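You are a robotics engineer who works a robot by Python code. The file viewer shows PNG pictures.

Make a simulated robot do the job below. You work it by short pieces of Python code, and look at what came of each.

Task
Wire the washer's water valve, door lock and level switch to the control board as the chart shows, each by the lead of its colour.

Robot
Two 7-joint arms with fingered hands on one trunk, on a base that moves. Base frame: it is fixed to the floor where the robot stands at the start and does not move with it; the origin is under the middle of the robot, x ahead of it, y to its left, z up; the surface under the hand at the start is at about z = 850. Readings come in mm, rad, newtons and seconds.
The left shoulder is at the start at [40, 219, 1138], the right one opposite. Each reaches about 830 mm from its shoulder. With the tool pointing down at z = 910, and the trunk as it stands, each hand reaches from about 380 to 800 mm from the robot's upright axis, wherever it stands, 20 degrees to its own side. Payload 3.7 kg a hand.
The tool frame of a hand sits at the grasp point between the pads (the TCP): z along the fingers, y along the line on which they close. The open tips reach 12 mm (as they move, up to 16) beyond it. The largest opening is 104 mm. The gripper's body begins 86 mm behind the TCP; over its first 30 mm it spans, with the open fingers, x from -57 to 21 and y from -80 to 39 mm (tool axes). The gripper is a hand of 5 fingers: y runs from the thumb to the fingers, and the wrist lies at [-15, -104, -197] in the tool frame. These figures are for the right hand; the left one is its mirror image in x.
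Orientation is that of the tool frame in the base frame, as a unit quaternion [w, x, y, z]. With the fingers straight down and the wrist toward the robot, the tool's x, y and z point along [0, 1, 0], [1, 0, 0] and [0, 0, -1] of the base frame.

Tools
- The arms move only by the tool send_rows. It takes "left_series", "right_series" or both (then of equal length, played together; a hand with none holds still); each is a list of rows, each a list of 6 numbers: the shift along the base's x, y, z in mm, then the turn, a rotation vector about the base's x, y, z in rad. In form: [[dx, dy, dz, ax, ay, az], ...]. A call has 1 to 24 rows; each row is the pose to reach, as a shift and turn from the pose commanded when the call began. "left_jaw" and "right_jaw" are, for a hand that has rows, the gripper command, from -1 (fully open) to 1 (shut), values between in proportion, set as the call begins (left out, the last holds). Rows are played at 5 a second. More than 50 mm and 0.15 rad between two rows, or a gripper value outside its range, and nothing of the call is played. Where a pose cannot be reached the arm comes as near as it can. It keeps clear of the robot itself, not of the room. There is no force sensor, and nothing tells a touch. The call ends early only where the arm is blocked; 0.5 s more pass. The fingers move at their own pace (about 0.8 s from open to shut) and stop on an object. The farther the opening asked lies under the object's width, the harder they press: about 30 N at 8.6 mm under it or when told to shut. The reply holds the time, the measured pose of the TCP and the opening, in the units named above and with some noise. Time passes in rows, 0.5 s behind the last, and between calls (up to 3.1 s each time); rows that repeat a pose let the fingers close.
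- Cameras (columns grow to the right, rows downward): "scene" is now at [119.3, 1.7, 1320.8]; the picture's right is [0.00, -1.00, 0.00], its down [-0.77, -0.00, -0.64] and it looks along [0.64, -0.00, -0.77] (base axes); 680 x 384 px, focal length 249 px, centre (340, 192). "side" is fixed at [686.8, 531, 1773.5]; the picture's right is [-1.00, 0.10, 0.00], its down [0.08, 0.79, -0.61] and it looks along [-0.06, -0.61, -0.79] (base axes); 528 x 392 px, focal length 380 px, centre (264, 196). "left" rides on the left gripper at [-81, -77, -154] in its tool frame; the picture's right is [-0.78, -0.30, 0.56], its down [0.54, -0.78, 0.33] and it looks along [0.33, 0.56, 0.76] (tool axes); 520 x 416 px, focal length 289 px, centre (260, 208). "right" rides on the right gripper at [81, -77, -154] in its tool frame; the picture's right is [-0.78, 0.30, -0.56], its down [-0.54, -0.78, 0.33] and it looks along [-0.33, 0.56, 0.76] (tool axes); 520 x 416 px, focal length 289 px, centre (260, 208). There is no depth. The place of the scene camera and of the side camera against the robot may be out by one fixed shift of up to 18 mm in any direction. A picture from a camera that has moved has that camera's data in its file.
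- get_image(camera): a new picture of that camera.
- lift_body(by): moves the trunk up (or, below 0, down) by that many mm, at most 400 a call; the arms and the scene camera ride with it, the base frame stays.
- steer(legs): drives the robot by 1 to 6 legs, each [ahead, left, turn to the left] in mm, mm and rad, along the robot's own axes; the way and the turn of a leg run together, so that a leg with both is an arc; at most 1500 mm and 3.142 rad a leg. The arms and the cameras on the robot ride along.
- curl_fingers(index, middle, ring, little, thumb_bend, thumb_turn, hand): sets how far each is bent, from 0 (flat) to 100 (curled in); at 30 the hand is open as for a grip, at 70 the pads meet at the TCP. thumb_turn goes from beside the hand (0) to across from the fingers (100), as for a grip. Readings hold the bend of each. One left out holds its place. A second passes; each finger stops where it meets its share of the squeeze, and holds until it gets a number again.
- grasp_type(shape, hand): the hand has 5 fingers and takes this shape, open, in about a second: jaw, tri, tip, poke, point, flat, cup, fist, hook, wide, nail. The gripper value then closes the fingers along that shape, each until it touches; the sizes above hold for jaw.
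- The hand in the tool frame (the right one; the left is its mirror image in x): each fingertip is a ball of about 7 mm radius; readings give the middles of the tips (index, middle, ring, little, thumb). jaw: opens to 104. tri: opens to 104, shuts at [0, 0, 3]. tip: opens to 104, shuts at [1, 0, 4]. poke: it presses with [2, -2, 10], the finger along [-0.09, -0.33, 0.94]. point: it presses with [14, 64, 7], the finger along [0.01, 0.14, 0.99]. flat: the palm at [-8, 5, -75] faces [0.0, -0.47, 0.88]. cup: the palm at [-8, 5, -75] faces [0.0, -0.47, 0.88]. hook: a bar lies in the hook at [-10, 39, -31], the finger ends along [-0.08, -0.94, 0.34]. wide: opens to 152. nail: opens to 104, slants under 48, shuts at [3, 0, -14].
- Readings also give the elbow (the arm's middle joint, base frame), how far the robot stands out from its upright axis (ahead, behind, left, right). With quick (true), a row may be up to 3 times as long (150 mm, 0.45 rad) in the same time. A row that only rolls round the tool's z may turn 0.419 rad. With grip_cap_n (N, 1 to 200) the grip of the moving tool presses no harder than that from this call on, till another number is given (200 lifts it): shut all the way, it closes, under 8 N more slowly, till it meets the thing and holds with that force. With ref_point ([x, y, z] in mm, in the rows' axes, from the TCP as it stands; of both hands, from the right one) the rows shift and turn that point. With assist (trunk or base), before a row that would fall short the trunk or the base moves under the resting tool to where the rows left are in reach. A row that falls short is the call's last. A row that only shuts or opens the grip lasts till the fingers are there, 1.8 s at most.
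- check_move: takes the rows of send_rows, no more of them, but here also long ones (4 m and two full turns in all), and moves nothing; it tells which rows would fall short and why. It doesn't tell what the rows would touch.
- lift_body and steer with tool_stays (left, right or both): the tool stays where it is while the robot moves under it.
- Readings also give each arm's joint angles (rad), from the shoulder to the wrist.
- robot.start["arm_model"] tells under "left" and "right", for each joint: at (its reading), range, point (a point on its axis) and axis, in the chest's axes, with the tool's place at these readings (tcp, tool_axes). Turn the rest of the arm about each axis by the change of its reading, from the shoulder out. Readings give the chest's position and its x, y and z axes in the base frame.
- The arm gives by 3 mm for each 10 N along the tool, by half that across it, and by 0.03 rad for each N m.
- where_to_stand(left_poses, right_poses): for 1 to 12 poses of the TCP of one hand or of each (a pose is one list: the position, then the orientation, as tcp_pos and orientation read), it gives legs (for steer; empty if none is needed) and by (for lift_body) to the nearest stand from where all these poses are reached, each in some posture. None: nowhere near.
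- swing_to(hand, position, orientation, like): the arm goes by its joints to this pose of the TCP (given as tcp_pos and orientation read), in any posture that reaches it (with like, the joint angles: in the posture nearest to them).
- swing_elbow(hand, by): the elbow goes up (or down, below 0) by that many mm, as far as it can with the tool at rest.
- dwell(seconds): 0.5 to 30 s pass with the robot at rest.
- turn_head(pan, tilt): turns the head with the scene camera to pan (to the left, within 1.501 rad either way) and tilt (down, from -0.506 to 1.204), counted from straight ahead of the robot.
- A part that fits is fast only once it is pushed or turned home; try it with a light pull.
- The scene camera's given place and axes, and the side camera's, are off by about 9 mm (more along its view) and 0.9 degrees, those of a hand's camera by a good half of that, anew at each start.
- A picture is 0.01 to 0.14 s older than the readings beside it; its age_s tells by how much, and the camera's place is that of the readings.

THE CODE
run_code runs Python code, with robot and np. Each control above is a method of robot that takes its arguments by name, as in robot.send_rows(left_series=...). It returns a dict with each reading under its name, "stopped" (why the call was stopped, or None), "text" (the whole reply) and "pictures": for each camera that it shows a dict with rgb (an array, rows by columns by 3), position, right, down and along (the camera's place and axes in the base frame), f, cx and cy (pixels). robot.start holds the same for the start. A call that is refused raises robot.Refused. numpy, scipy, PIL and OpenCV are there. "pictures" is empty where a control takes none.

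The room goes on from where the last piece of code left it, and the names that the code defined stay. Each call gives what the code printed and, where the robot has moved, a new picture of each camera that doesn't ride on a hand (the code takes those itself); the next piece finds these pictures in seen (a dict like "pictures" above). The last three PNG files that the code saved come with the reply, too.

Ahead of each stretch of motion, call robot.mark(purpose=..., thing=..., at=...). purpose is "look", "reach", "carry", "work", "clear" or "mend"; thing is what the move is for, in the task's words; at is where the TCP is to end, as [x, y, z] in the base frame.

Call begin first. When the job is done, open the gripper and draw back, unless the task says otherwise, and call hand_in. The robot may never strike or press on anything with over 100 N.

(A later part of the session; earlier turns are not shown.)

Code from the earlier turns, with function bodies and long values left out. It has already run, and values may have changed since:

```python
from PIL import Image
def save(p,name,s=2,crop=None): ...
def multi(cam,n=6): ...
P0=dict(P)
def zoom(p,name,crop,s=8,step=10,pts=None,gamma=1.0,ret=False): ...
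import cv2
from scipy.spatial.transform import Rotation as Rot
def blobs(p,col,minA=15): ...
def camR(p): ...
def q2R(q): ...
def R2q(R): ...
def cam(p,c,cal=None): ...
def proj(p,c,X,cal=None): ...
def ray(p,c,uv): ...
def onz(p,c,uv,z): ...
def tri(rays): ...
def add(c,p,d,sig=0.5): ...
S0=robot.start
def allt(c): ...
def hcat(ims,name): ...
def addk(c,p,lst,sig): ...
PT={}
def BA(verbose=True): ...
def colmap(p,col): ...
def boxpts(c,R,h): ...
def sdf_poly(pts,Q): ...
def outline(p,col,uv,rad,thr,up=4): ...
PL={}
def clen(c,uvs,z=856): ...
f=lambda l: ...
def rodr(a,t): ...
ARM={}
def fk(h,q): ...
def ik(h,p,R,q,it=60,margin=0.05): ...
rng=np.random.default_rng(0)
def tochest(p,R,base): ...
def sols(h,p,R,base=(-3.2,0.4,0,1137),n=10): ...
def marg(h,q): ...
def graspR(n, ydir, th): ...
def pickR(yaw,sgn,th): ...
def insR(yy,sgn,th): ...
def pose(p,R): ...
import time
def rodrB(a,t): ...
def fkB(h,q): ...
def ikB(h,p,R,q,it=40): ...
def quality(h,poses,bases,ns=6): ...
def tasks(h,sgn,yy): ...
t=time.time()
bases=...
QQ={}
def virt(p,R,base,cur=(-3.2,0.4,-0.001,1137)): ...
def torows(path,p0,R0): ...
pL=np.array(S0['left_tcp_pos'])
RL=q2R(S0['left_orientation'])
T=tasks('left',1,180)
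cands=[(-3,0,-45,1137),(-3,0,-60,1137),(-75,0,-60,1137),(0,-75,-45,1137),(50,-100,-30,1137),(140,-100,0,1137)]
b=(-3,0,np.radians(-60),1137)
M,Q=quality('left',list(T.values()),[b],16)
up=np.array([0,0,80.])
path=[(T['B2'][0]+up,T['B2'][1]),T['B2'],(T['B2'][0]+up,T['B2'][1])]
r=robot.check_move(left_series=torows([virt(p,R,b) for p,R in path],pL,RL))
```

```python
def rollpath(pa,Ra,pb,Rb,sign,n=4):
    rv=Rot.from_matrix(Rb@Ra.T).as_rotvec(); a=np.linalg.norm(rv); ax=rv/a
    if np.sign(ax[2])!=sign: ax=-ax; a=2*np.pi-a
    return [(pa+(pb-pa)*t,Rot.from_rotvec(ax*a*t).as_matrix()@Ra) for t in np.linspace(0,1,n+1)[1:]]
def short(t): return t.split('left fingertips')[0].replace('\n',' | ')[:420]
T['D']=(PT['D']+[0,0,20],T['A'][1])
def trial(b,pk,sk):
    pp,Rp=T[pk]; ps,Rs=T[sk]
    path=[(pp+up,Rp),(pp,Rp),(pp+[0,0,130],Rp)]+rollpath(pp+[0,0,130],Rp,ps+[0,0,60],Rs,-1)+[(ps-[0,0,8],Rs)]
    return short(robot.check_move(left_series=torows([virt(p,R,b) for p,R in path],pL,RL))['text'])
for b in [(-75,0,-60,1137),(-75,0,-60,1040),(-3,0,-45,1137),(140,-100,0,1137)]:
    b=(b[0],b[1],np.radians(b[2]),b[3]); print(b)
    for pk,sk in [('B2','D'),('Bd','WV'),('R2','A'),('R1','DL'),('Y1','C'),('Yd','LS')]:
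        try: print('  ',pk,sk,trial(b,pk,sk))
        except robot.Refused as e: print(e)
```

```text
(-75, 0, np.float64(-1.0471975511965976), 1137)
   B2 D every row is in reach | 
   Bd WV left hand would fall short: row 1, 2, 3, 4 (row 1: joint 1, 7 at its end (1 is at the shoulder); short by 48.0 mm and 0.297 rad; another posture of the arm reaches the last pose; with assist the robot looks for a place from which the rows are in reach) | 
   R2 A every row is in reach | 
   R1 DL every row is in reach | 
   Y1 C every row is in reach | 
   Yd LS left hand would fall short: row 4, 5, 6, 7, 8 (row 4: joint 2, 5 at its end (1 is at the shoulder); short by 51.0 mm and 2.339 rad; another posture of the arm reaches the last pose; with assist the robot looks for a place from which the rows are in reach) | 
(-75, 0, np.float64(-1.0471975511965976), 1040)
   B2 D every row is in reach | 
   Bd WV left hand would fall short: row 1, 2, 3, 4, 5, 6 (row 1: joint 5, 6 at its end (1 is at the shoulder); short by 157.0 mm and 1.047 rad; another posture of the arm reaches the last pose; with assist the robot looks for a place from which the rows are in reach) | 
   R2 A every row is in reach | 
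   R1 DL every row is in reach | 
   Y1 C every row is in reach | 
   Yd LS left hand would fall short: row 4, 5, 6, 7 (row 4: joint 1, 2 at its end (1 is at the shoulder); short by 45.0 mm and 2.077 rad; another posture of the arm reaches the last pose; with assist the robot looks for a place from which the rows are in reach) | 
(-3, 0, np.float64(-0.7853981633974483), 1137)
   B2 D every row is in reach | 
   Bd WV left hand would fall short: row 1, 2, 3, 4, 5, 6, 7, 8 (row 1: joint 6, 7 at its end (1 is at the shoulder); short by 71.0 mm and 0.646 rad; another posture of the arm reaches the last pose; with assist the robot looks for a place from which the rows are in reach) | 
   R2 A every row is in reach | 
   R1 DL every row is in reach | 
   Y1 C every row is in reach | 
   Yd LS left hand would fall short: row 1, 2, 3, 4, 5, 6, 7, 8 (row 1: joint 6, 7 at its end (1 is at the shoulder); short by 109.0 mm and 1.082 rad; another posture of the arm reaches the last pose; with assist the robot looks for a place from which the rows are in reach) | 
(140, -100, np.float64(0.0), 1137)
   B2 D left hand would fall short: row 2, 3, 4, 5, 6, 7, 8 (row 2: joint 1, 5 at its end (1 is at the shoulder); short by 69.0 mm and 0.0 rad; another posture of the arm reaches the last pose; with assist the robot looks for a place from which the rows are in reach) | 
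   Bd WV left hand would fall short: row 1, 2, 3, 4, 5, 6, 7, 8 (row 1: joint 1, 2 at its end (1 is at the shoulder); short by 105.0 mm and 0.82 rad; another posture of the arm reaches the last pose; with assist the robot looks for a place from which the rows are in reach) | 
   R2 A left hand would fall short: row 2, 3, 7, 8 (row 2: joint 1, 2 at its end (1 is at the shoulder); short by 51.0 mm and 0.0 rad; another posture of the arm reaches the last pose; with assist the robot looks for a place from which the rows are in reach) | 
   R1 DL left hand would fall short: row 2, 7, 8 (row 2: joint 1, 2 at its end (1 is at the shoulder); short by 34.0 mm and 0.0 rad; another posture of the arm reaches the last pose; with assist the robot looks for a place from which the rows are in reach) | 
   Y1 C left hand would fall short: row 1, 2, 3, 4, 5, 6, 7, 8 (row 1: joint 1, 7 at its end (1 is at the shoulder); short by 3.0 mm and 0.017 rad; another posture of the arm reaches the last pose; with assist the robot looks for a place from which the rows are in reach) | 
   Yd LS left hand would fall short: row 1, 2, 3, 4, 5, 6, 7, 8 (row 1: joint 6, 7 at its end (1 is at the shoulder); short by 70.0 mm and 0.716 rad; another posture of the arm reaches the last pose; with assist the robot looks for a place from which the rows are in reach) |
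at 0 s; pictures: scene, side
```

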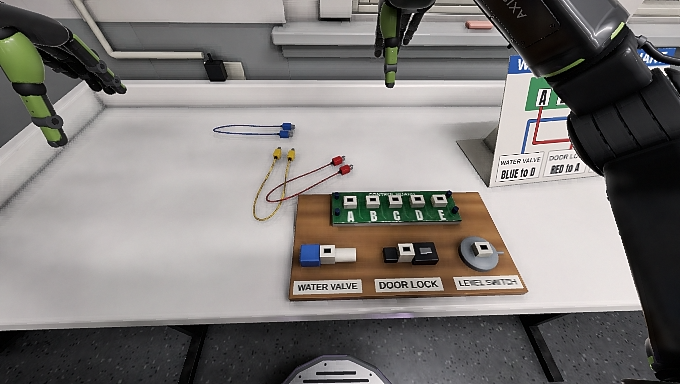

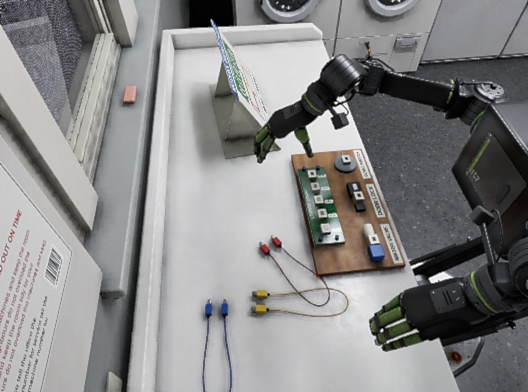

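```python
TL=tasks('left',-1,0)
def trial2(b,pk,sk,TT):
    p0,R0=T['B2']; pd,Rd=T['D']; pp,Rp=TT[pk]; ps,Rs=TT[sk]
    path=[(p0+up,R0)]+rollpath(p0+[0,0,130],R0,pd+[0,0,60],Rd,-1,3)+[(pp+up,Rp),(pp,Rp),(pp+[0,0,130],Rp),(ps+[0,0,60],Rs),(ps-[0,0,8],Rs)]
    return short(robot.check_move(left_series=torows([virt(p,R,b) for p,R in path],pL,RL))['text'])
for b in [(-75,0,-60,1137),(-75,50,-60,1137),(-50,50,-70,1137),(-75,0,-60,1060)]:
    b=(b[0],b[1],np.radians(b[2]),b[3]); print(b)
    for lab,TT in [('idx',T),('little',TL)]:
      for pk,sk in [('Bd','WV'),('Yd','LS'),('Y1','C')]:
        try: print('  ',lab,pk,sk,trial2(b,pk,sk,TT)[:200])
        except robot.Refused as e: print(e)
print('chart TL',tri([ray(P0['scene'],'scene',(510,56)),ray(P0['side'],'side',(236,99))]),'TR',tri([ray(P0['scene'],'scene',(676,48)),ray(P0['side'],'side',(211,19))]))
print('table edge',onz(P0['scene'],'scene',(10,322),852),onz(P0['scene'],'scene',(630,305),852))
```

```text
(-75, 0, np.float64(-1.0471975511965976), 1137)
   idx Bd WV left hand would fall short: row 5, 6, 7, 8, 9 (row 5: joint 6, 7 at its end (1 is at the shoulder); short by 76.0 mm and 0.419 rad; another posture of the arm reaches the last pose; with assist the ro
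   idx Yd LS every row is in reach | 
   idx Y1 C every row is in reach | 
   little Bd WV left hand would fall short: row 8, 9 (row 8: joint 4, 6 at its end (1 is at the shoulder); short by 127.0 mm and 0.576 rad; the last pose is in reach with the trunk moved by -300.0 mm; with assist the
   little Yd LS left hand would fall short: row 8, 9 (row 8: joint 4 at its end (1 is at the shoulder); short by 370.0 mm and 1.396 rad; another posture of the arm reaches the last pose; with assist the robot looks f
   little Y1 C every row is in reach | 
(-75, 50, np.float64(-1.0471975511965976), 1137)
   idx Bd WV left hand would fall short: row 5, 6, 7, 8, 9 (row 5: joint 6, 7 at its end (1 is at the shoulder); short by 77.0 mm and 0.419 rad; another posture of the arm reaches the last pose; with assist the ro
   idx Yd LS left hand would fall short: row 5, 6, 7, 8 (row 5: joint 3, 6 at its end (1 is at the shoulder); short by 90.0 mm and 0.576 rad; another posture of the arm reaches the last pose; with assist the robot
   idx Y1 C every row is in reach | 
   little Bd WV left hand would fall short: row 8, 9 (row 8: joint 4, 6 at its end (1 is at the shoulder); short by 139.0 mm and 0.611 rad; the last pose is in reach with the trunk moved by -300.0 mm; with assist the
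   little Yd LS every row is in reach | 
   little Y1 C every row is in reach | 
(-50, 50, np.float64(-1.2217304763960306), 1137)
   idx Bd WV left hand would fall short: row 5, 7, 8 (row 5: joint 7 at its end (1 is at the shoulder); short by 11.0 mm and 0.052 rad; another posture of the arm reaches the last pose; with assist the robot looks
   idx Yd LS every row is in reach | 
   idx Y1 C every row is in reach | 
   little Bd WV left hand would fall short: row 8, 9 (row 8: joint 4, 6 at its end (1 is at the shoulder); short by 173.0 mm and 0.785 rad; the last pose is in reach with the trunk moved by -300.0 mm; with assist the
   little Yd LS left hand would fall short: row 7, 8, 9 (row 7: joint 4 at its end (1 is at the shoulder); short by 11.0 mm and 0.0 rad; another posture of the arm reaches the last pose; with assist the robot looks f
   little Y1 C left hand would fall short: row 8, 9 (row 8: joint 4 at its end (1 is at the shoulder); short by 64.0 mm and 0.401 rad; the last pose is in reach with the trunk moved by 50.0 mm; with assist the robot
(-75, 0, np.float64(-1.0471975511965976), 1060)
   idx Bd WV left hand would fall short: row 5, 6, 7, 8, 9 (row 5: joint 3, 6 at its end (1 is at the shoulder); short by 182.0 mm and 1.012 rad; another posture of the arm reaches the last pose; with assist the r
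   idx Yd LS every row is in reach | 
   idx Y1 C every row is in reach | 
   little Bd WV left hand would fall short: row 8, 9 (row 8: joint 4, 6 at its end (1 is at the shoulder); short by 101.0 mm and 0.436 rad; the last pose is in reach with the trunk moved by -200.0 mm; with assist the
   little Yd LS every row is in reach | 
   little Y1 C every row is in reach | 
chart TL [ 680.8  -357.28 1110.52] TR [ 748.06 -788.46 1113.47]
table edge [235.18 564.16 852.  ] [ 256.42 -537.86  852.  ]
at 0 s; pictures: scene, side
```

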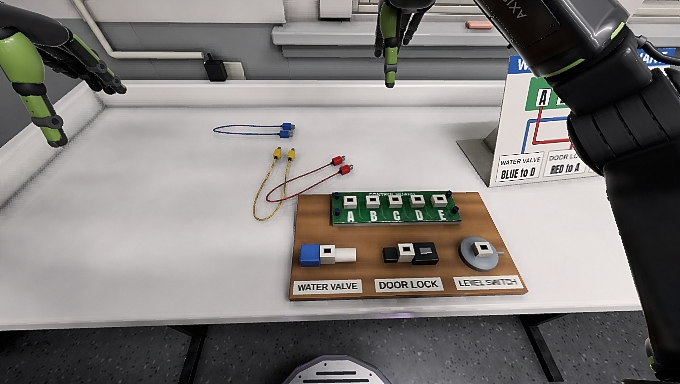

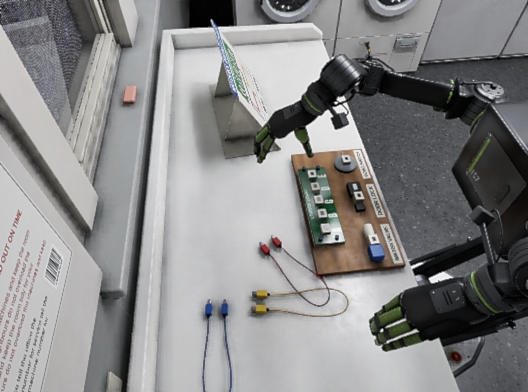

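```python
T['B1']=(PT['B1'],pickR(PL['B1'][3],1,np.radians(35)))
for yw in (-40,0,20): T['Bd%d'%yw]=(np.array([715,160,861.]),pickR(np.radians(yw),1,np.radians(35)))
for b in [(-75,0,-60,1137),(-60,-30,-55,1137),(-90,-30,-60,1137)]:
    b=(b[0],b[1],np.radians(b[2]),b[3]); print(b)
    for pk,sk in [('B2','WV'),('B1','WV'),('Bd-40','D'),('Bd0','D'),('Bd20','D'),('R2','A'),('R1','DL'),('Y1','LS')]:
        print('  ',pk,sk,trial(b,pk,sk)[:170])
```

```text
(-75, 0, np.float64(-1.0471975511965976), 1137)
   B2 WV every row is in reach | 
   B1 WV every row is in reach | 
   Bd-40 D every row is in reach | 
   Bd0 D every row is in reach | 
   Bd20 D left hand would fall short: row 4, 5, 6, 7, 8 (row 4: joint 6, 7 at its end (1 is at the shoulder); short by 42.0 mm and 0.506 rad; another posture of the arm reaches the
   R2 A every row is in reach | 
   R1 DL every row is in reach | 
   Y1 LS every row is in reach | 
(-60, -30, np.float64(-0.9599310885968813), 1137)
   B2 WV every row is in reach | 
   B1 WV every row is in reach | 
   Bd-40 D every row is in reach | 
   Bd0 D every row is in reach | 
   Bd20 D left hand would fall short: row 4, 5, 6 (row 4: joint 6, 7 at its end (1 is at the shoulder); short by 43.0 mm and 0.524 rad; another posture of the arm reaches the last 
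   R2 A every row is in reach | 
   R1 DL every row is in reach | 
   Y1 LS every row is in reach | 
(-90, -30, np.float64(-1.0471975511965976), 1137)
   B2 WV every row is in reach | 
   B1 WV left hand would fall short: row 1, 2, 3 (row 1: the arm is stretched; short by 13.0 mm and 0.017 rad; another posture of the arm reaches the last pose; with assist the ro
   Bd-40 D every row is in reach | 
   Bd0 D every row is in reach | 
   Bd20 D left hand would fall short: row 7, 8 (row 7: joint 1, 7 at its end (1 is at the shoulder); short by 92.0 mm and 1.1 rad; another posture of the arm reaches the last pose;
   R2 A every row is in reach | 
   R1 DL every row is in reach | 
   Y1 LS every row is in reach |
at 0 s; pictures: scene, side
```

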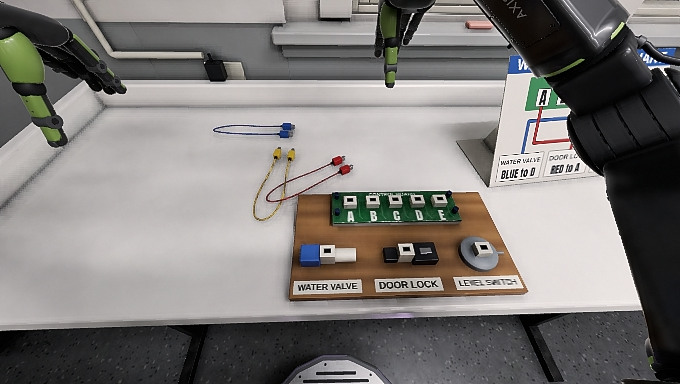

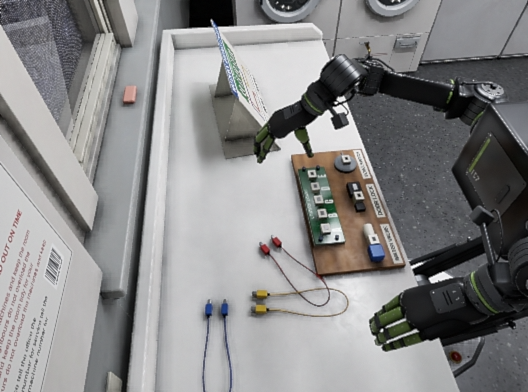

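```python
hd=np.radians(-57); d=np.array([-62,-20.]); c,s=np.cos(-hd/2),np.sin(-hd/2)
v=np.array([[c,-s],[s,c]])@d/(np.sin(hd/2)/(hd/2))
robot.mark(purpose='reach',thing='blue lead',at=[750,162,862])
r=robot.steer(legs=[[float(v[0]),float(v[1]),float(hd)]])
r=robot.turn_head(pan=0.90,tilt=0.80); print(r['text'])
P1={c:multi(c,4) for c in ['scene','side','left']}
save(P1['scene'],'a.png',2.5); save(P1['left'],'b.png',2.5)
```

```text
clock: 4.7
left_tcp_pos: [442.5, -194.1, 1145.8]
left_orientation: [-0.001, 0.958, 0.286, -0.001]
left_gripper_width: 103.7
left_shape: jaw
left_bend: [30.0, 30.0, 30.0, 30.0, 30.0, 97.0]
left_fingertips: [[-6.4, 58.3, 2.6], [10.9, 58.4, 4.0], [28.5, 60.4, -0.3], [42.4, 57.1, -19.3], [0.3, -59.3, 1.8]]
left_joint angles: [-0.119, 2.04, 0.567, 1.997, 1.785, -1.211, 0.682]
left_elbow: [396.3, 190.7, 1287.6]
right_tcp_pos: [187.8, -549.5, 1140.3]
right_orientation: [-0.001, 0.958, 0.286, -0.002]
right_gripper_width: 103.7
right_shape: jaw
right_bend: [30.0, 30.0, 30.0, 30.0, 30.0, 97.0]
right_fingertips: [[6.2, 57.9, 2.7], [-11.0, 59.3, 4.1], [-28.3, 59.0, -0.7], [-42.9, 57.2, -18.6], [0.5, -59.3, 1.9]]
right_joint angles: [1.682, 0.342, -1.054, 1.403, -2.128, 1.765, -2.269]
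right_elbow: [-131.0, -476.6, 1180.5]
trunk travel left (down, up): [-375.0, 96.0]
robot x, y, heading: [-60.3, -19.5, -0.997]
stands out: [655.0, 359.0, 577.0, 386.0]
chest position: [-59.5, -20.1, 1137.3]
chest axes: [[0.5483, -0.8363, -0.0018], [0.8363, 0.5483, -0.0013], [0.0021, -0.0008, 1.0]]
head pan, tilt: [0.899, 0.798]
at 5 s; pictures: scene, side, a.png, b.png
```

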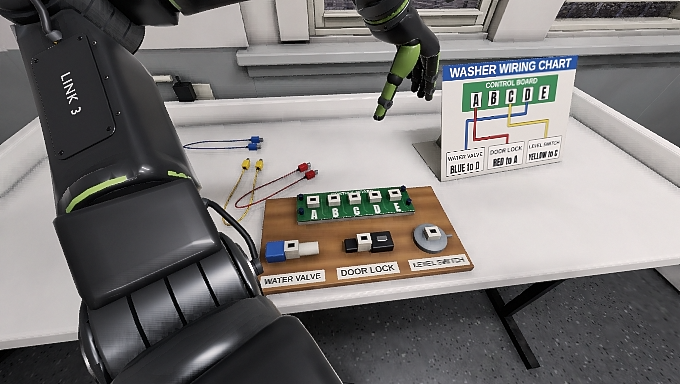

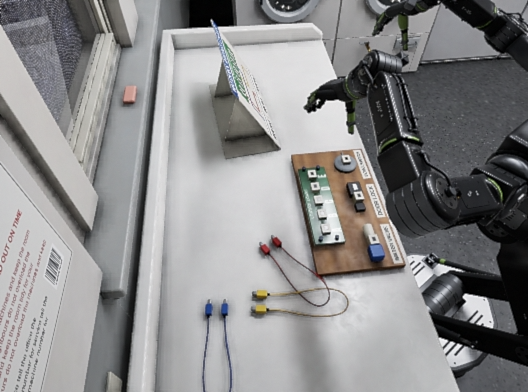

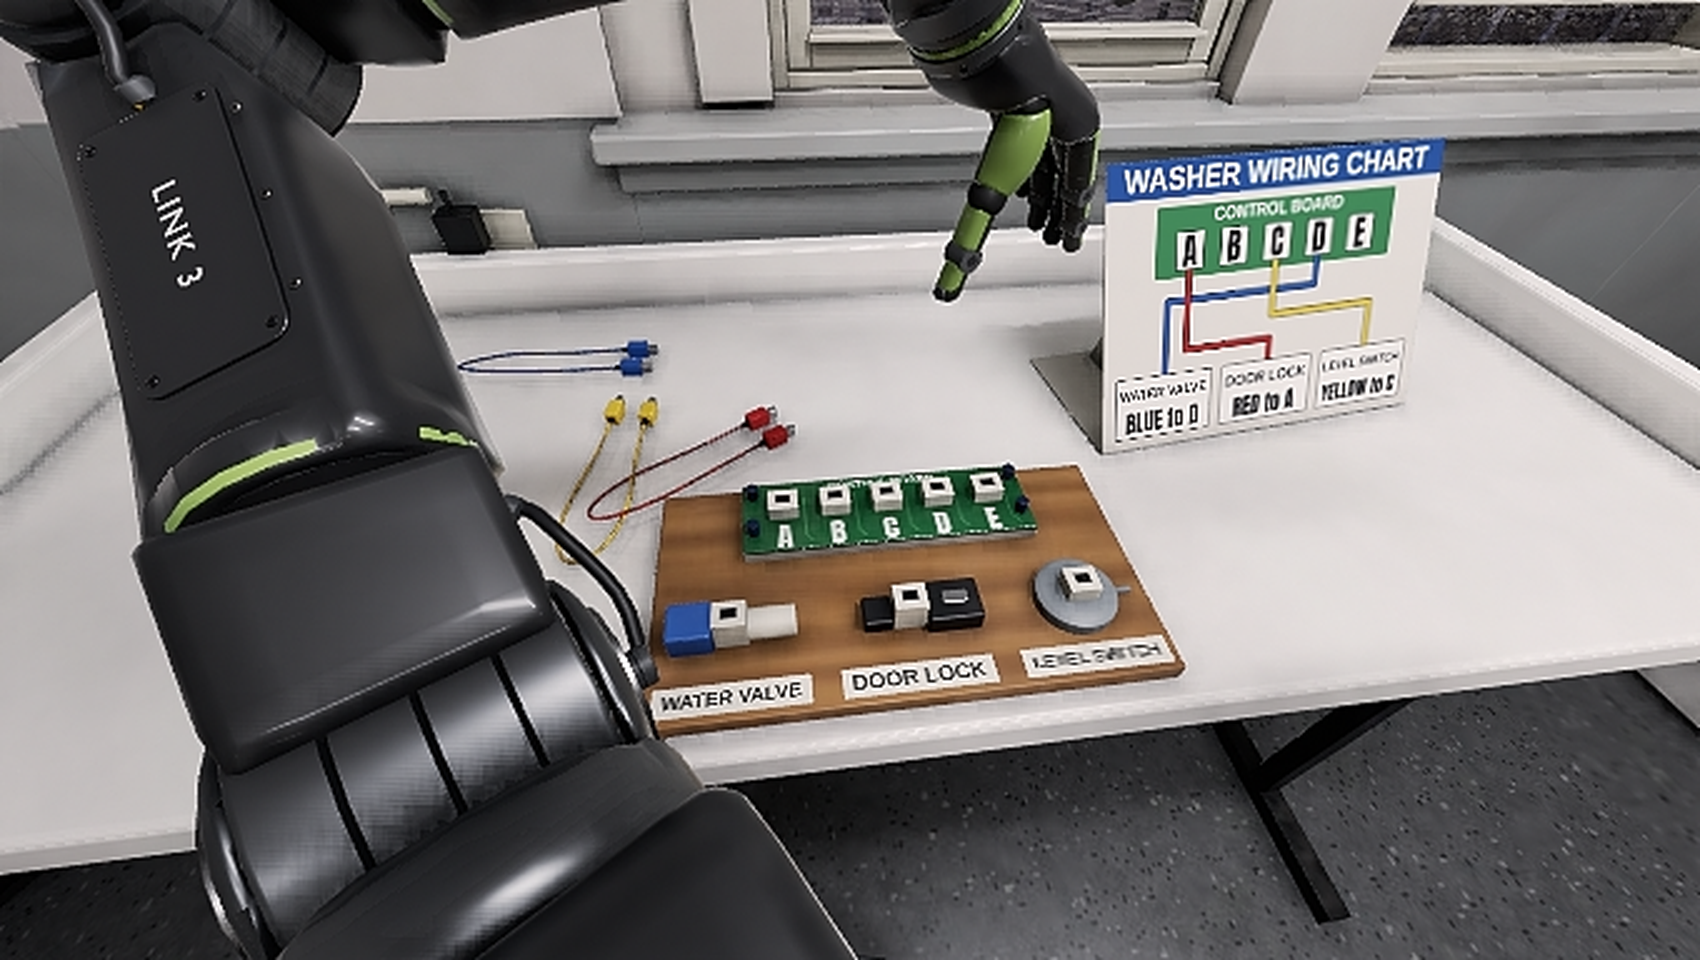

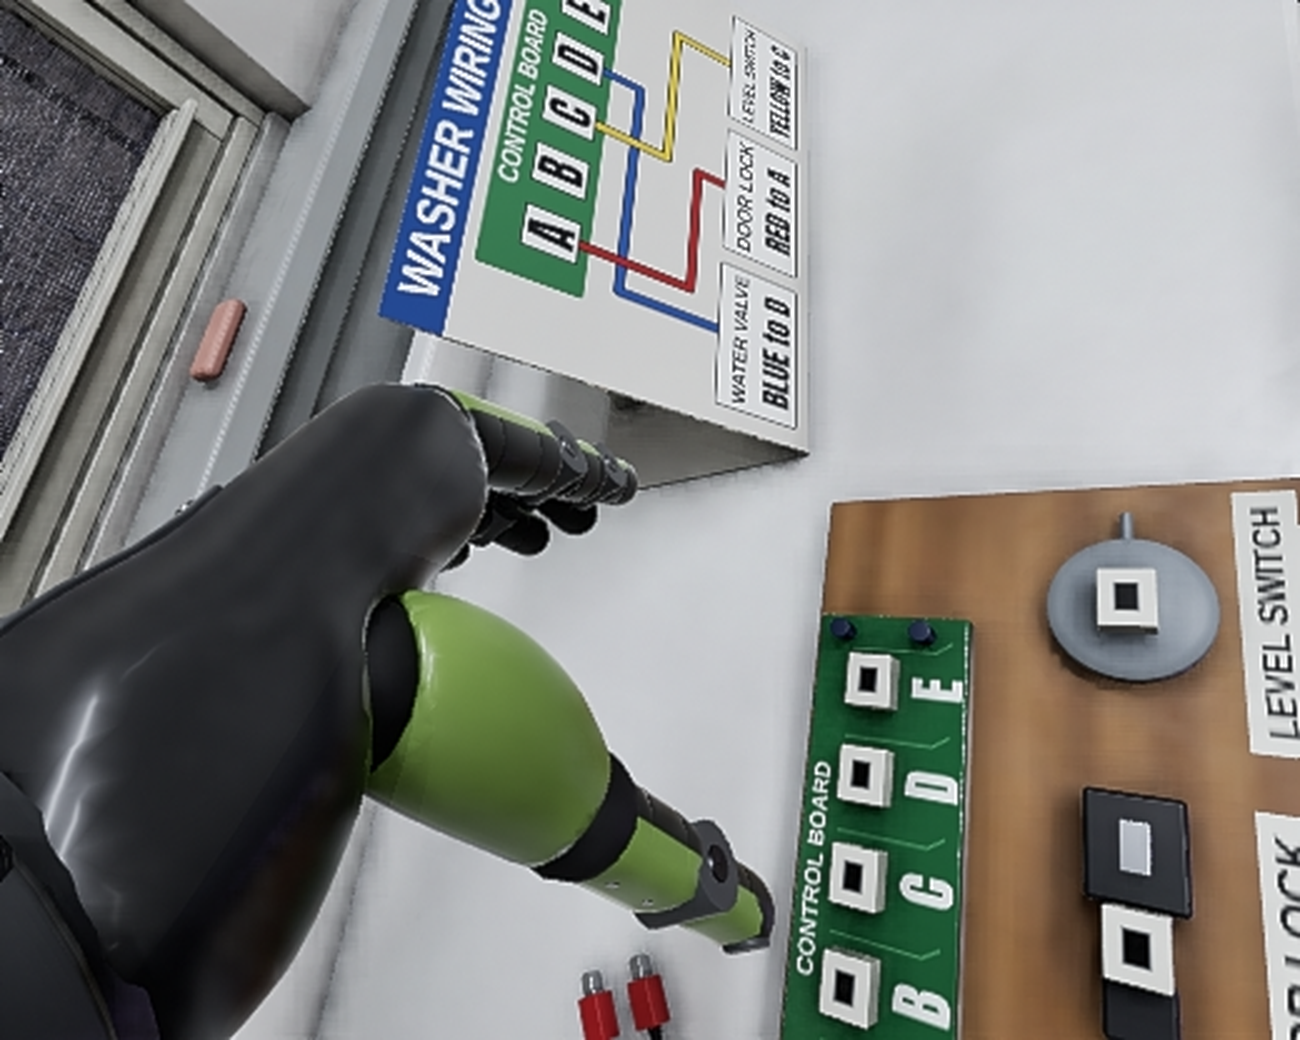

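```python
BY=np.radians(1.25); bx_=np.array([np.cos(BY),np.sin(BY),0]); by_=np.array([-np.sin(BY),np.cos(BY),0])
def rectify(p,c,C,e1,e2,half=20,res=0.25):
    g=np.arange(-half,half+1e-6,res); U,V=np.meshgrid(g,g)
    X=C+U[...,None]*e1+V[...,None]*e2; uv=proj(p,c,X)-0.5
    a=np.asarray(p['rgb'],'float32')
    return cv2.remap(a,uv[...,0].astype('float32'),uv[...,1].astype('float32'),cv2.INTER_CUBIC),U,V
def hole(p,c,n):
    C=PT[n].copy()
    for it in range(4):
        im,U,V=rectify(p,c,C,bx_,by_); g=im.mean(2)
        m=(abs(U)<9)&(abs(V)<10); hi=np.percentile(g[m],85); lo=np.percentile(g[m],5)
        w=np.clip((hi-g)/(hi-lo)*1.6-0.3,0,1)*m
        C=C+(w*U).sum()/w.sum()*bx_+(w*V).sum()/w.sum()*by_
    su=np.sqrt(12*(w*U*U).sum()/w.sum()); sv=np.sqrt(12*(w*V*V).sum()/w.sum())
    return proj(p,c,C),C-PT[n],(su,sv),im
ims=[]
for c,ns in [('left',['B','C','D','E','DL','LS']),('scene',['A','B','C','D','E','WV','DL','LS'])]:
    for n in ns:
        uv,d,sz,im=hole(P1[c],c,n); print(c,n,uv,d,np.array(sz)); add(c,P1[c],{n:uv},0.3)
        if c=='left': ims.append(Image.fromarray(np.clip(im,0,255).astype('uint8')).resize((280,280)))
hcat(ims,'a.png')
for col in 'rby': print(blobs(P1['scene'],col))
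zoom(P1['left'],'b.png',(220,370,280,416),16,5)
zoom(P1['left'],'c.png',(310,180,520,416),5,10)
```

```text
left B [337.68 395.15] [ 0.23 -1.79  0.  ] [ 9.2  13.18]
left C [341.1  350.79] [ 0.22 -1.84  0.  ] [ 9.16 13.02]
left D [344.26 309.75] [ 0.2  -2.05  0.  ] [ 9.13 13.06]
left E [347.19 271.8 ] [ 0.16 -2.26  0.  ] [ 9.13 13.04]
left DL [454.51 379.49] [-0.2  -1.66  0.  ] [ 9.26 13.09]
left LS [450.46 238.54] [-0.17 -3.03  0.  ] [ 9.22 13.11]
scene A [313.01 199.51] [-0.65 -0.28  0.  ] [ 9.52 13.78]
scene B [334.   197.74] [-0.59 -0.32  0.  ] [ 9.11 13.83]
scene C [354.52 196.17] [-1.08  0.02  0.  ] [ 8.6  12.79]
scene D [374.88 194.47] [-1.13 -0.06  0.  ] [ 9.66 13.27]
scene E [394.97 192.73] [-0.94 -0.31  0.  ] [ 8.95 13.38]
scene WV [291.24 245.27] [-0.6   0.04  0.  ] [ 9.3  13.16]
scene DL [364.14 238.04] [-1.11 -0.24  0.  ] [ 9.41 12.88]
scene LS [433.19 231.13] [-0.95 -0.7   0.  ] [ 9.4  12.76]
[(np.float64(303.0), np.float64(167.6), 62), (np.float64(310.0), np.float64(174.9), 66)]
[(np.float64(573.6), np.float64(62.8), 93), (np.float64(540.0), np.float64(59.0), 16), (np.float64(516.0), np.float64(61.0), 16), (np.float64(490.5), np.float64(63.0), 20), (np.float64(478.0), np.float64(64.0), 24), (np.float64(465.5), np.float64(65.0), 20), (np.float64(446.9), np.float64(73.9), 117), (np.float64(537.0), np.float64(70.0), 16), (np.float64(498.0), np.float64(73.0), 24), (np.float64(253.9), np.float64(143.4), 97), (np.float64(275.3), np.float64(251.8), 372)]
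[(np.float64(246.5), np.float64(164.0), 40), (np.float64(259.1), np.float64(164.6), 29)]
at 5 s; pictures: a.png, b.png, c.png
```

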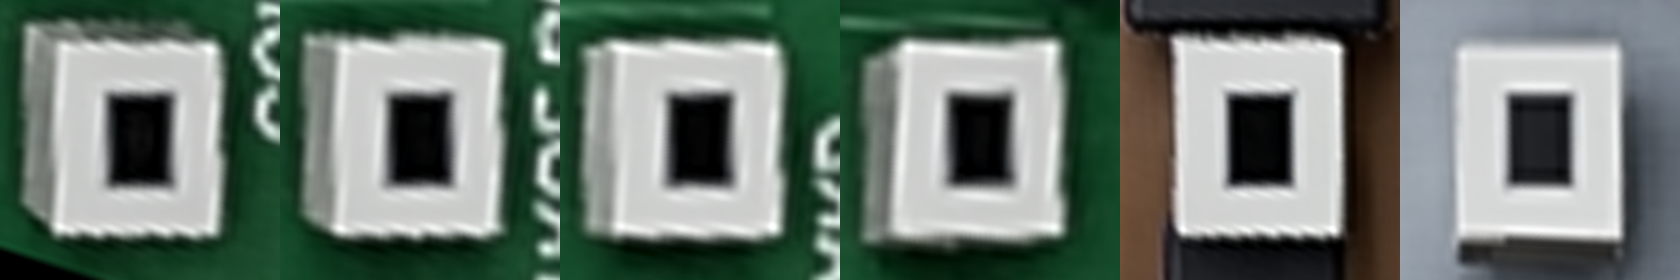

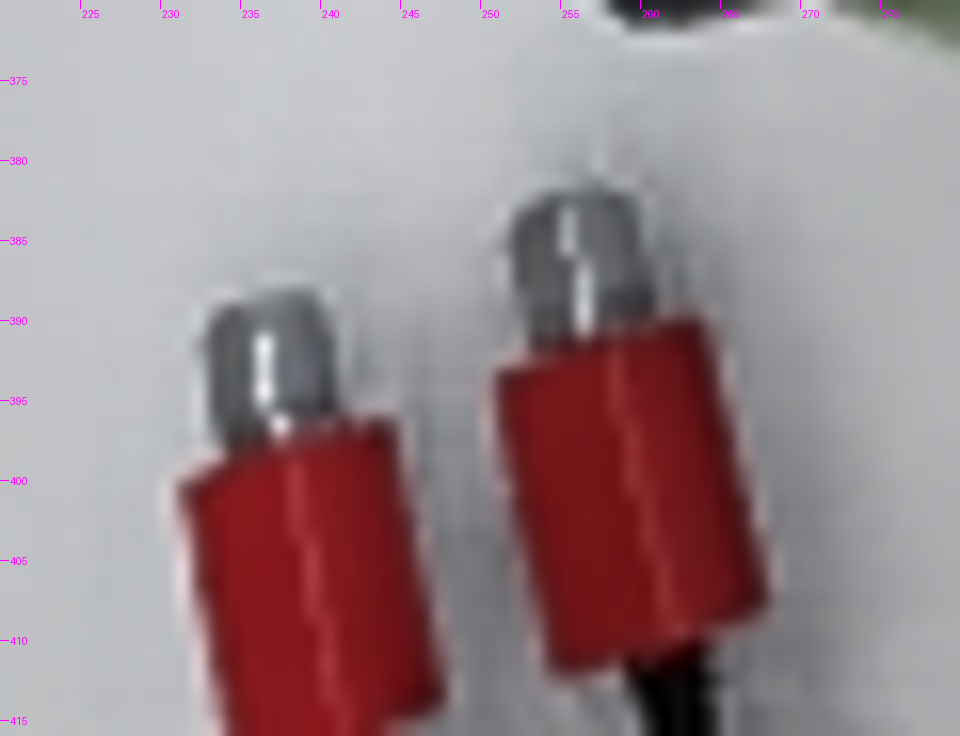

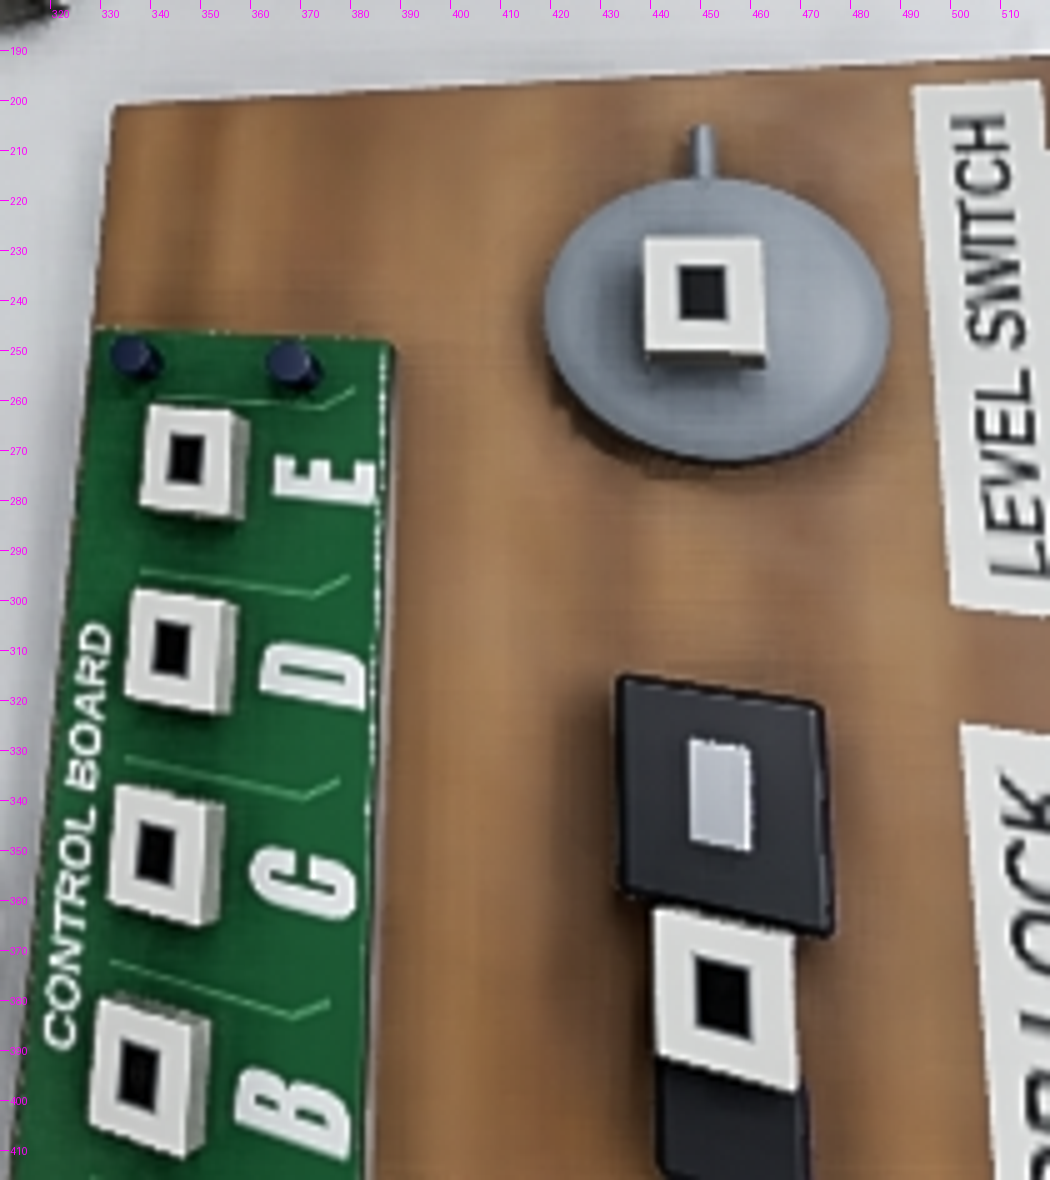

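```python
add('left',P1['left'],dict(bFR=(333,201.2),R2=(259.3,401.2)),0.5)
add('scene',P1['scene'],dict(R1=(303,167.6),R2=(310,174.9)),0.6)
BA()
robot.mark(purpose='reach',thing='blue lead plug',at=[750,162,862])
r=robot.grasp_type(shape='tip',hand='left'); print(r['text'])
p=robot.get_image(camera='left')['pictures']['left']; save(p,'a.png',2)
zoom(robot.get_image(camera='scene')['pictures']['scene'],'b.png',(340,0,460,140),7)
zoom(robot.get_image(camera='side')['pictures']['side'],'c.png',(290,50,400,150),8)
```

```text
scene [ -2.8  -10.97  -4.68] [ 0.08  1.01 -0.01]
side [ 5.57 -6.35 -6.08] [ 0.38 -0.44 -0.09]
left [ 0.4  -0.76 -3.06] [ 0.15 -0.23 -0.28]
right [0.03 0.   5.87] [-0.14 -0.05 -0.29]
A [462.33 -27.28 902.17] [1.02 0.56 1.23]
B [463.41 -77.39 902.17] [0.98 0.53 1.23]
B1 [790.35 158.31 859.56] [1.9  1.01 1.44]
B2 [750.65 161.43 859.62] [1.76 0.95 1.44]
C [ 464.49 -127.49  902.16] [0.99 0.56 1.23]
D [ 465.58 -177.61  902.15] [1.   0.61 1.23]
DL [ 344.2  -130.03  901.8 ] [0.82 0.57 1.44]
E [ 466.68 -227.73  902.15] [1.04 0.7  1.24]
LS [ 347.4  -280.47  901.69] [0.84 0.8  1.48]
R1 [633.3    0.24 859.43] [1.34 0.79 1.42]
R2 [599.01 -19.92 859.42] [1.29 0.75 1.41]
WV [340.94  19.78 901.8 ] [1.   0.73 1.46]
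Y1 [660.93 169.27 859.66] [1.57 0.91 1.44]
Y2 [654.63 129.46 859.62] [1.44 0.81 1.42]
bFL [503.56  93.59 869.34] [1.2  0.77 1.72]
bFR [ 513.38 -345.95  869.31] [1.49 1.34 1.74]
bNL [265.27  86.75 869.35] [1.02 1.04 1.74]
bNR [ 275.55 -349.59  869.38] [1.33 1.67 1.75]
cost 18.112270544521223 219
clock: 5.6
left_tcp_pos: [441.0, -194.7, 1146.7]
left_orientation: [-0.001, 0.958, 0.286, -0.001]
left_gripper_width: 97.9
left_shape: tip
left_bend: [31.0, 92.0, 93.0, 93.0, 33.0, 97.0]
left_fingertips: [[0.3, 58.0, 2.1], [9.3, -3.7, -45.0], [24.6, -7.1, -52.1], [37.1, -8.9, -57.5], [0.3, -59.3, 1.8]]
left_joint angles: [-0.119, 2.04, 0.567, 1.997, 1.785, -1.211, 0.682]
left_elbow: [396.3, 190.7, 1287.6]
right_tcp_pos: [186.9, -548.5, 1138.6]
right_orientation: [-0.001, 0.958, 0.286, -0.002]
right_gripper_width: 103.7
right_shape: jaw
right_bend: [30.0, 30.0, 30.0, 30.0, 30.0, 97.0]
right_fingertips: [[6.2, 57.9, 2.7], [-11.0, 59.3, 4.1], [-28.3, 59.0, -0.7], [-42.9, 57.2, -18.6], [0.5, -59.3, 1.9]]
right_joint angles: [1.682, 0.342, -1.054, 1.403, -2.128, 1.765, -2.269]
right_elbow: [-131.0, -476.6, 1180.5]
trunk travel left (down, up): [-375.0, 96.0]
robot x, y, heading: [-60.3, -19.5, -0.997]
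stands out: [655.0, 359.0, 577.0, 386.0]
chest position: [-59.5, -20.1, 1137.3]
chest axes: [[0.5483, -0.8363, -0.0017], [0.8363, 0.5483, -0.0013], [0.002, -0.0008, 1.0]]
head pan, tilt: [0.901, 0.798]
at 7 s; pictures: scene, side, a.png, b.png, c.png
```

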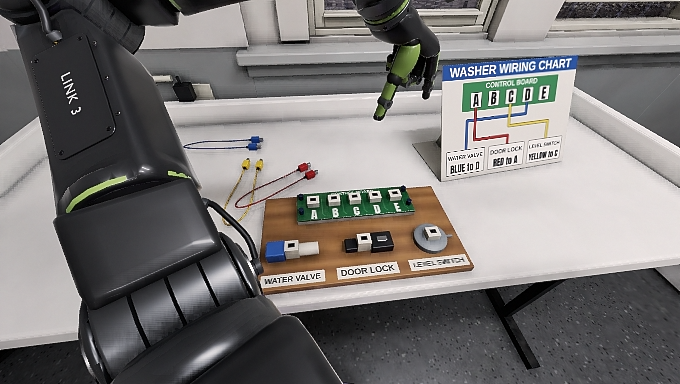

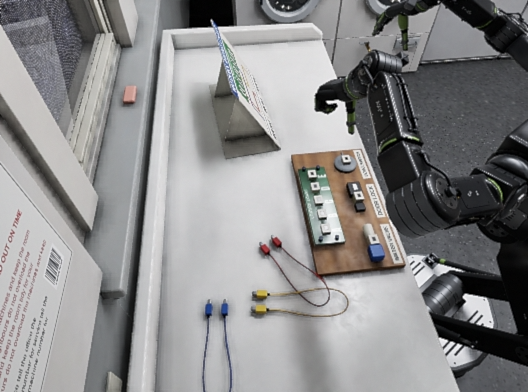

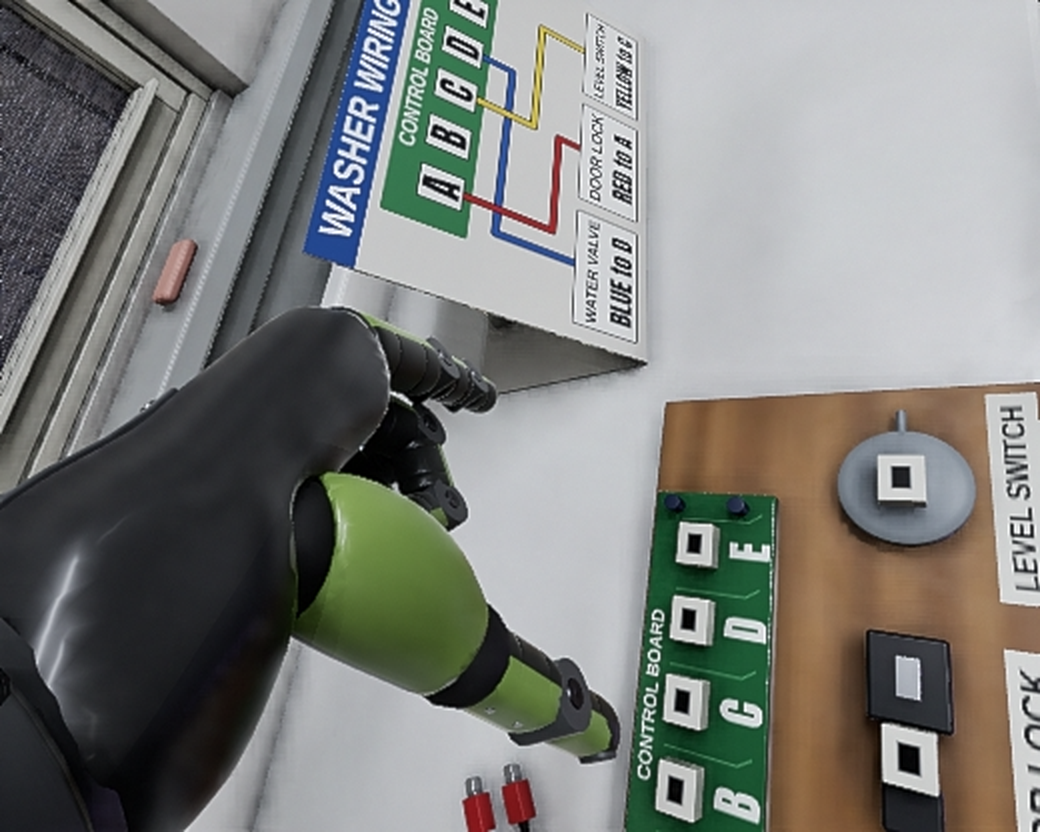

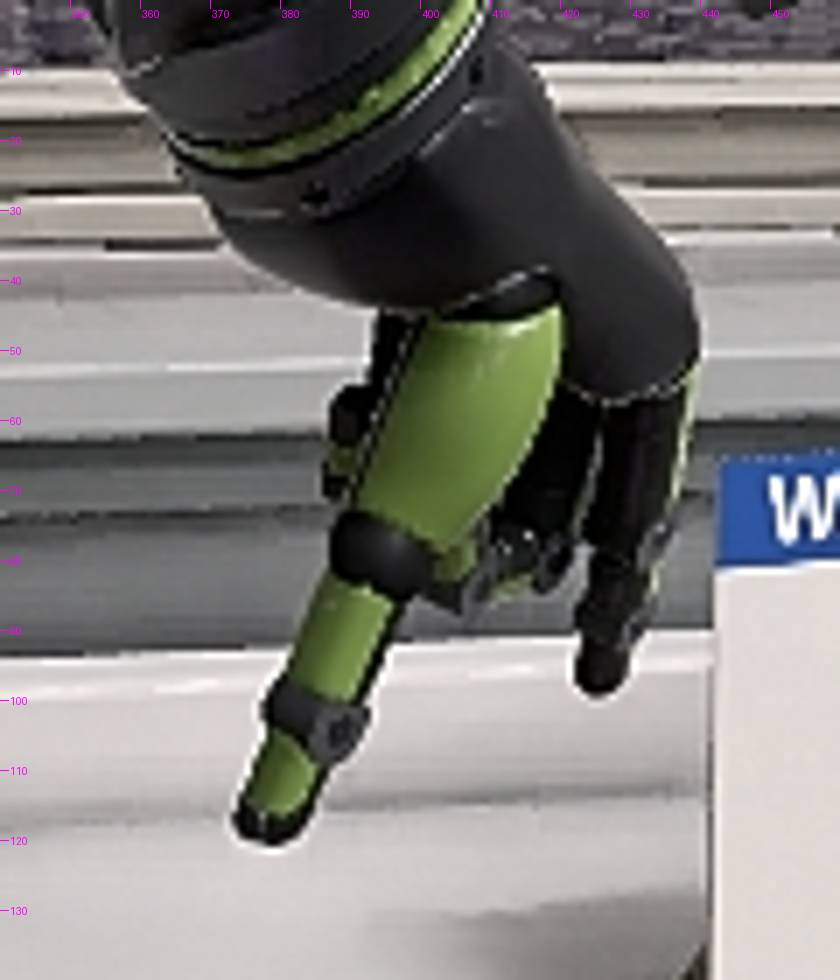

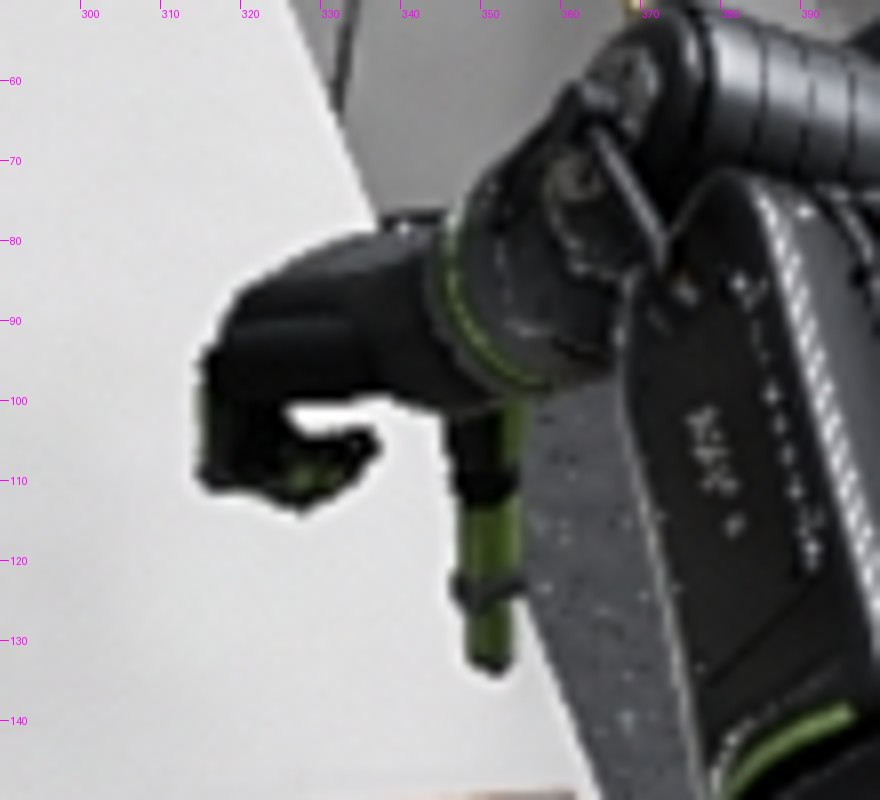

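```python
def multi(cam_,n=4):
    acc=[];pos=[];Rs=[];tp=[];tq=[]
    for i in range(n):
        r=robot.get_image(camera=cam_); p=r['pictures'][cam_]; acc.append(p['rgb'].astype(float)); pos.append(p['position']); Rs.append([p['right'],p['down'],p['along']])
        if 'left_tcp_pos' in r: tp.append(r['left_tcp_pos'])
    p=dict(p); p['rgb']=np.mean(acc,0); p['position']=np.mean(pos,0); p['right'],p['down'],p['along']=np.mean(Rs,0); p['psd']=np.std(pos,0)
    return p
rr=robot.get_image(camera='left'); print(rr.keys(), rr['text'])
p=multi('left',6); print(p['position'],p['psd'],multi('scene')['psd'])
# camera in tool frame from start data
RcT=RL.T@camR(P0['left']); ocT=RL.T@(P0['left']['position']-pL); print(ocT,RcT.T)
def toolpose(p):
    R=camR(p)@RcT.T; return np.array(p['position'])-R@ocT,R
tp,Rt=toolpose(p); print(tp)
def onplane_tool(p,uv,ax,val):
    tp,Rt=toolpose(p); o,d=ray(p,'left',uv); o=Rt.T@(o-tp); d=Rt.T@d; return o+d*(val-o[ax])/d[ax]
for nm,uv in dict(PIP=(216,212.5),DIP=(225.5,251.5),DIPedge=(233.5,257),PIPedge=(222.5,217)).items():
    print(nm,[onplane_tool(p,uv,0,x) for x in (3,5,8,11)])
zoom(p,'a.png',(160,170,270,290),9,10)
```

```text
dict_keys(['stopped', 'text', 'taken', 'pictures']) taken
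[ 331.4 -174.8 1300. ] [0. 0. 0.] [0. 0. 0.]
[ -80.72  -75.18 -153.29] [[-0.78 -0.3   0.56]
 [ 0.53 -0.78  0.33]
 [ 0.34  0.55  0.76]]
[ 439.76 -194.21 1146.55]
PIP [array([  3.  ,  32.17, -30.15]), array([  5.  ,  34.71, -27.22]), array([  8.  ,  38.53, -22.81]), array([ 11.  ,  42.34, -18.41])]
DIP [array([  3.  ,   3.13, -30.88]), array([  5.  ,   4.99, -27.96]), array([  8.  ,   7.79, -23.58]), array([ 11.  ,  10.58, -19.2 ])]
DIPedge [array([  3.  ,   1.03, -24.28]), array([  5.  ,   2.84, -21.21]), array([  8.  ,   5.56, -16.6 ]), array([ 11.  ,   8.28, -11.98])]
PIPedge [array([  3.  ,  30.86, -24.27]), array([  5.  ,  33.37, -21.2 ]), array([  8.  ,  37.14, -16.59]), array([ 11.  ,  40.9 , -11.97])]
at 10 s; pictures: a.png
```

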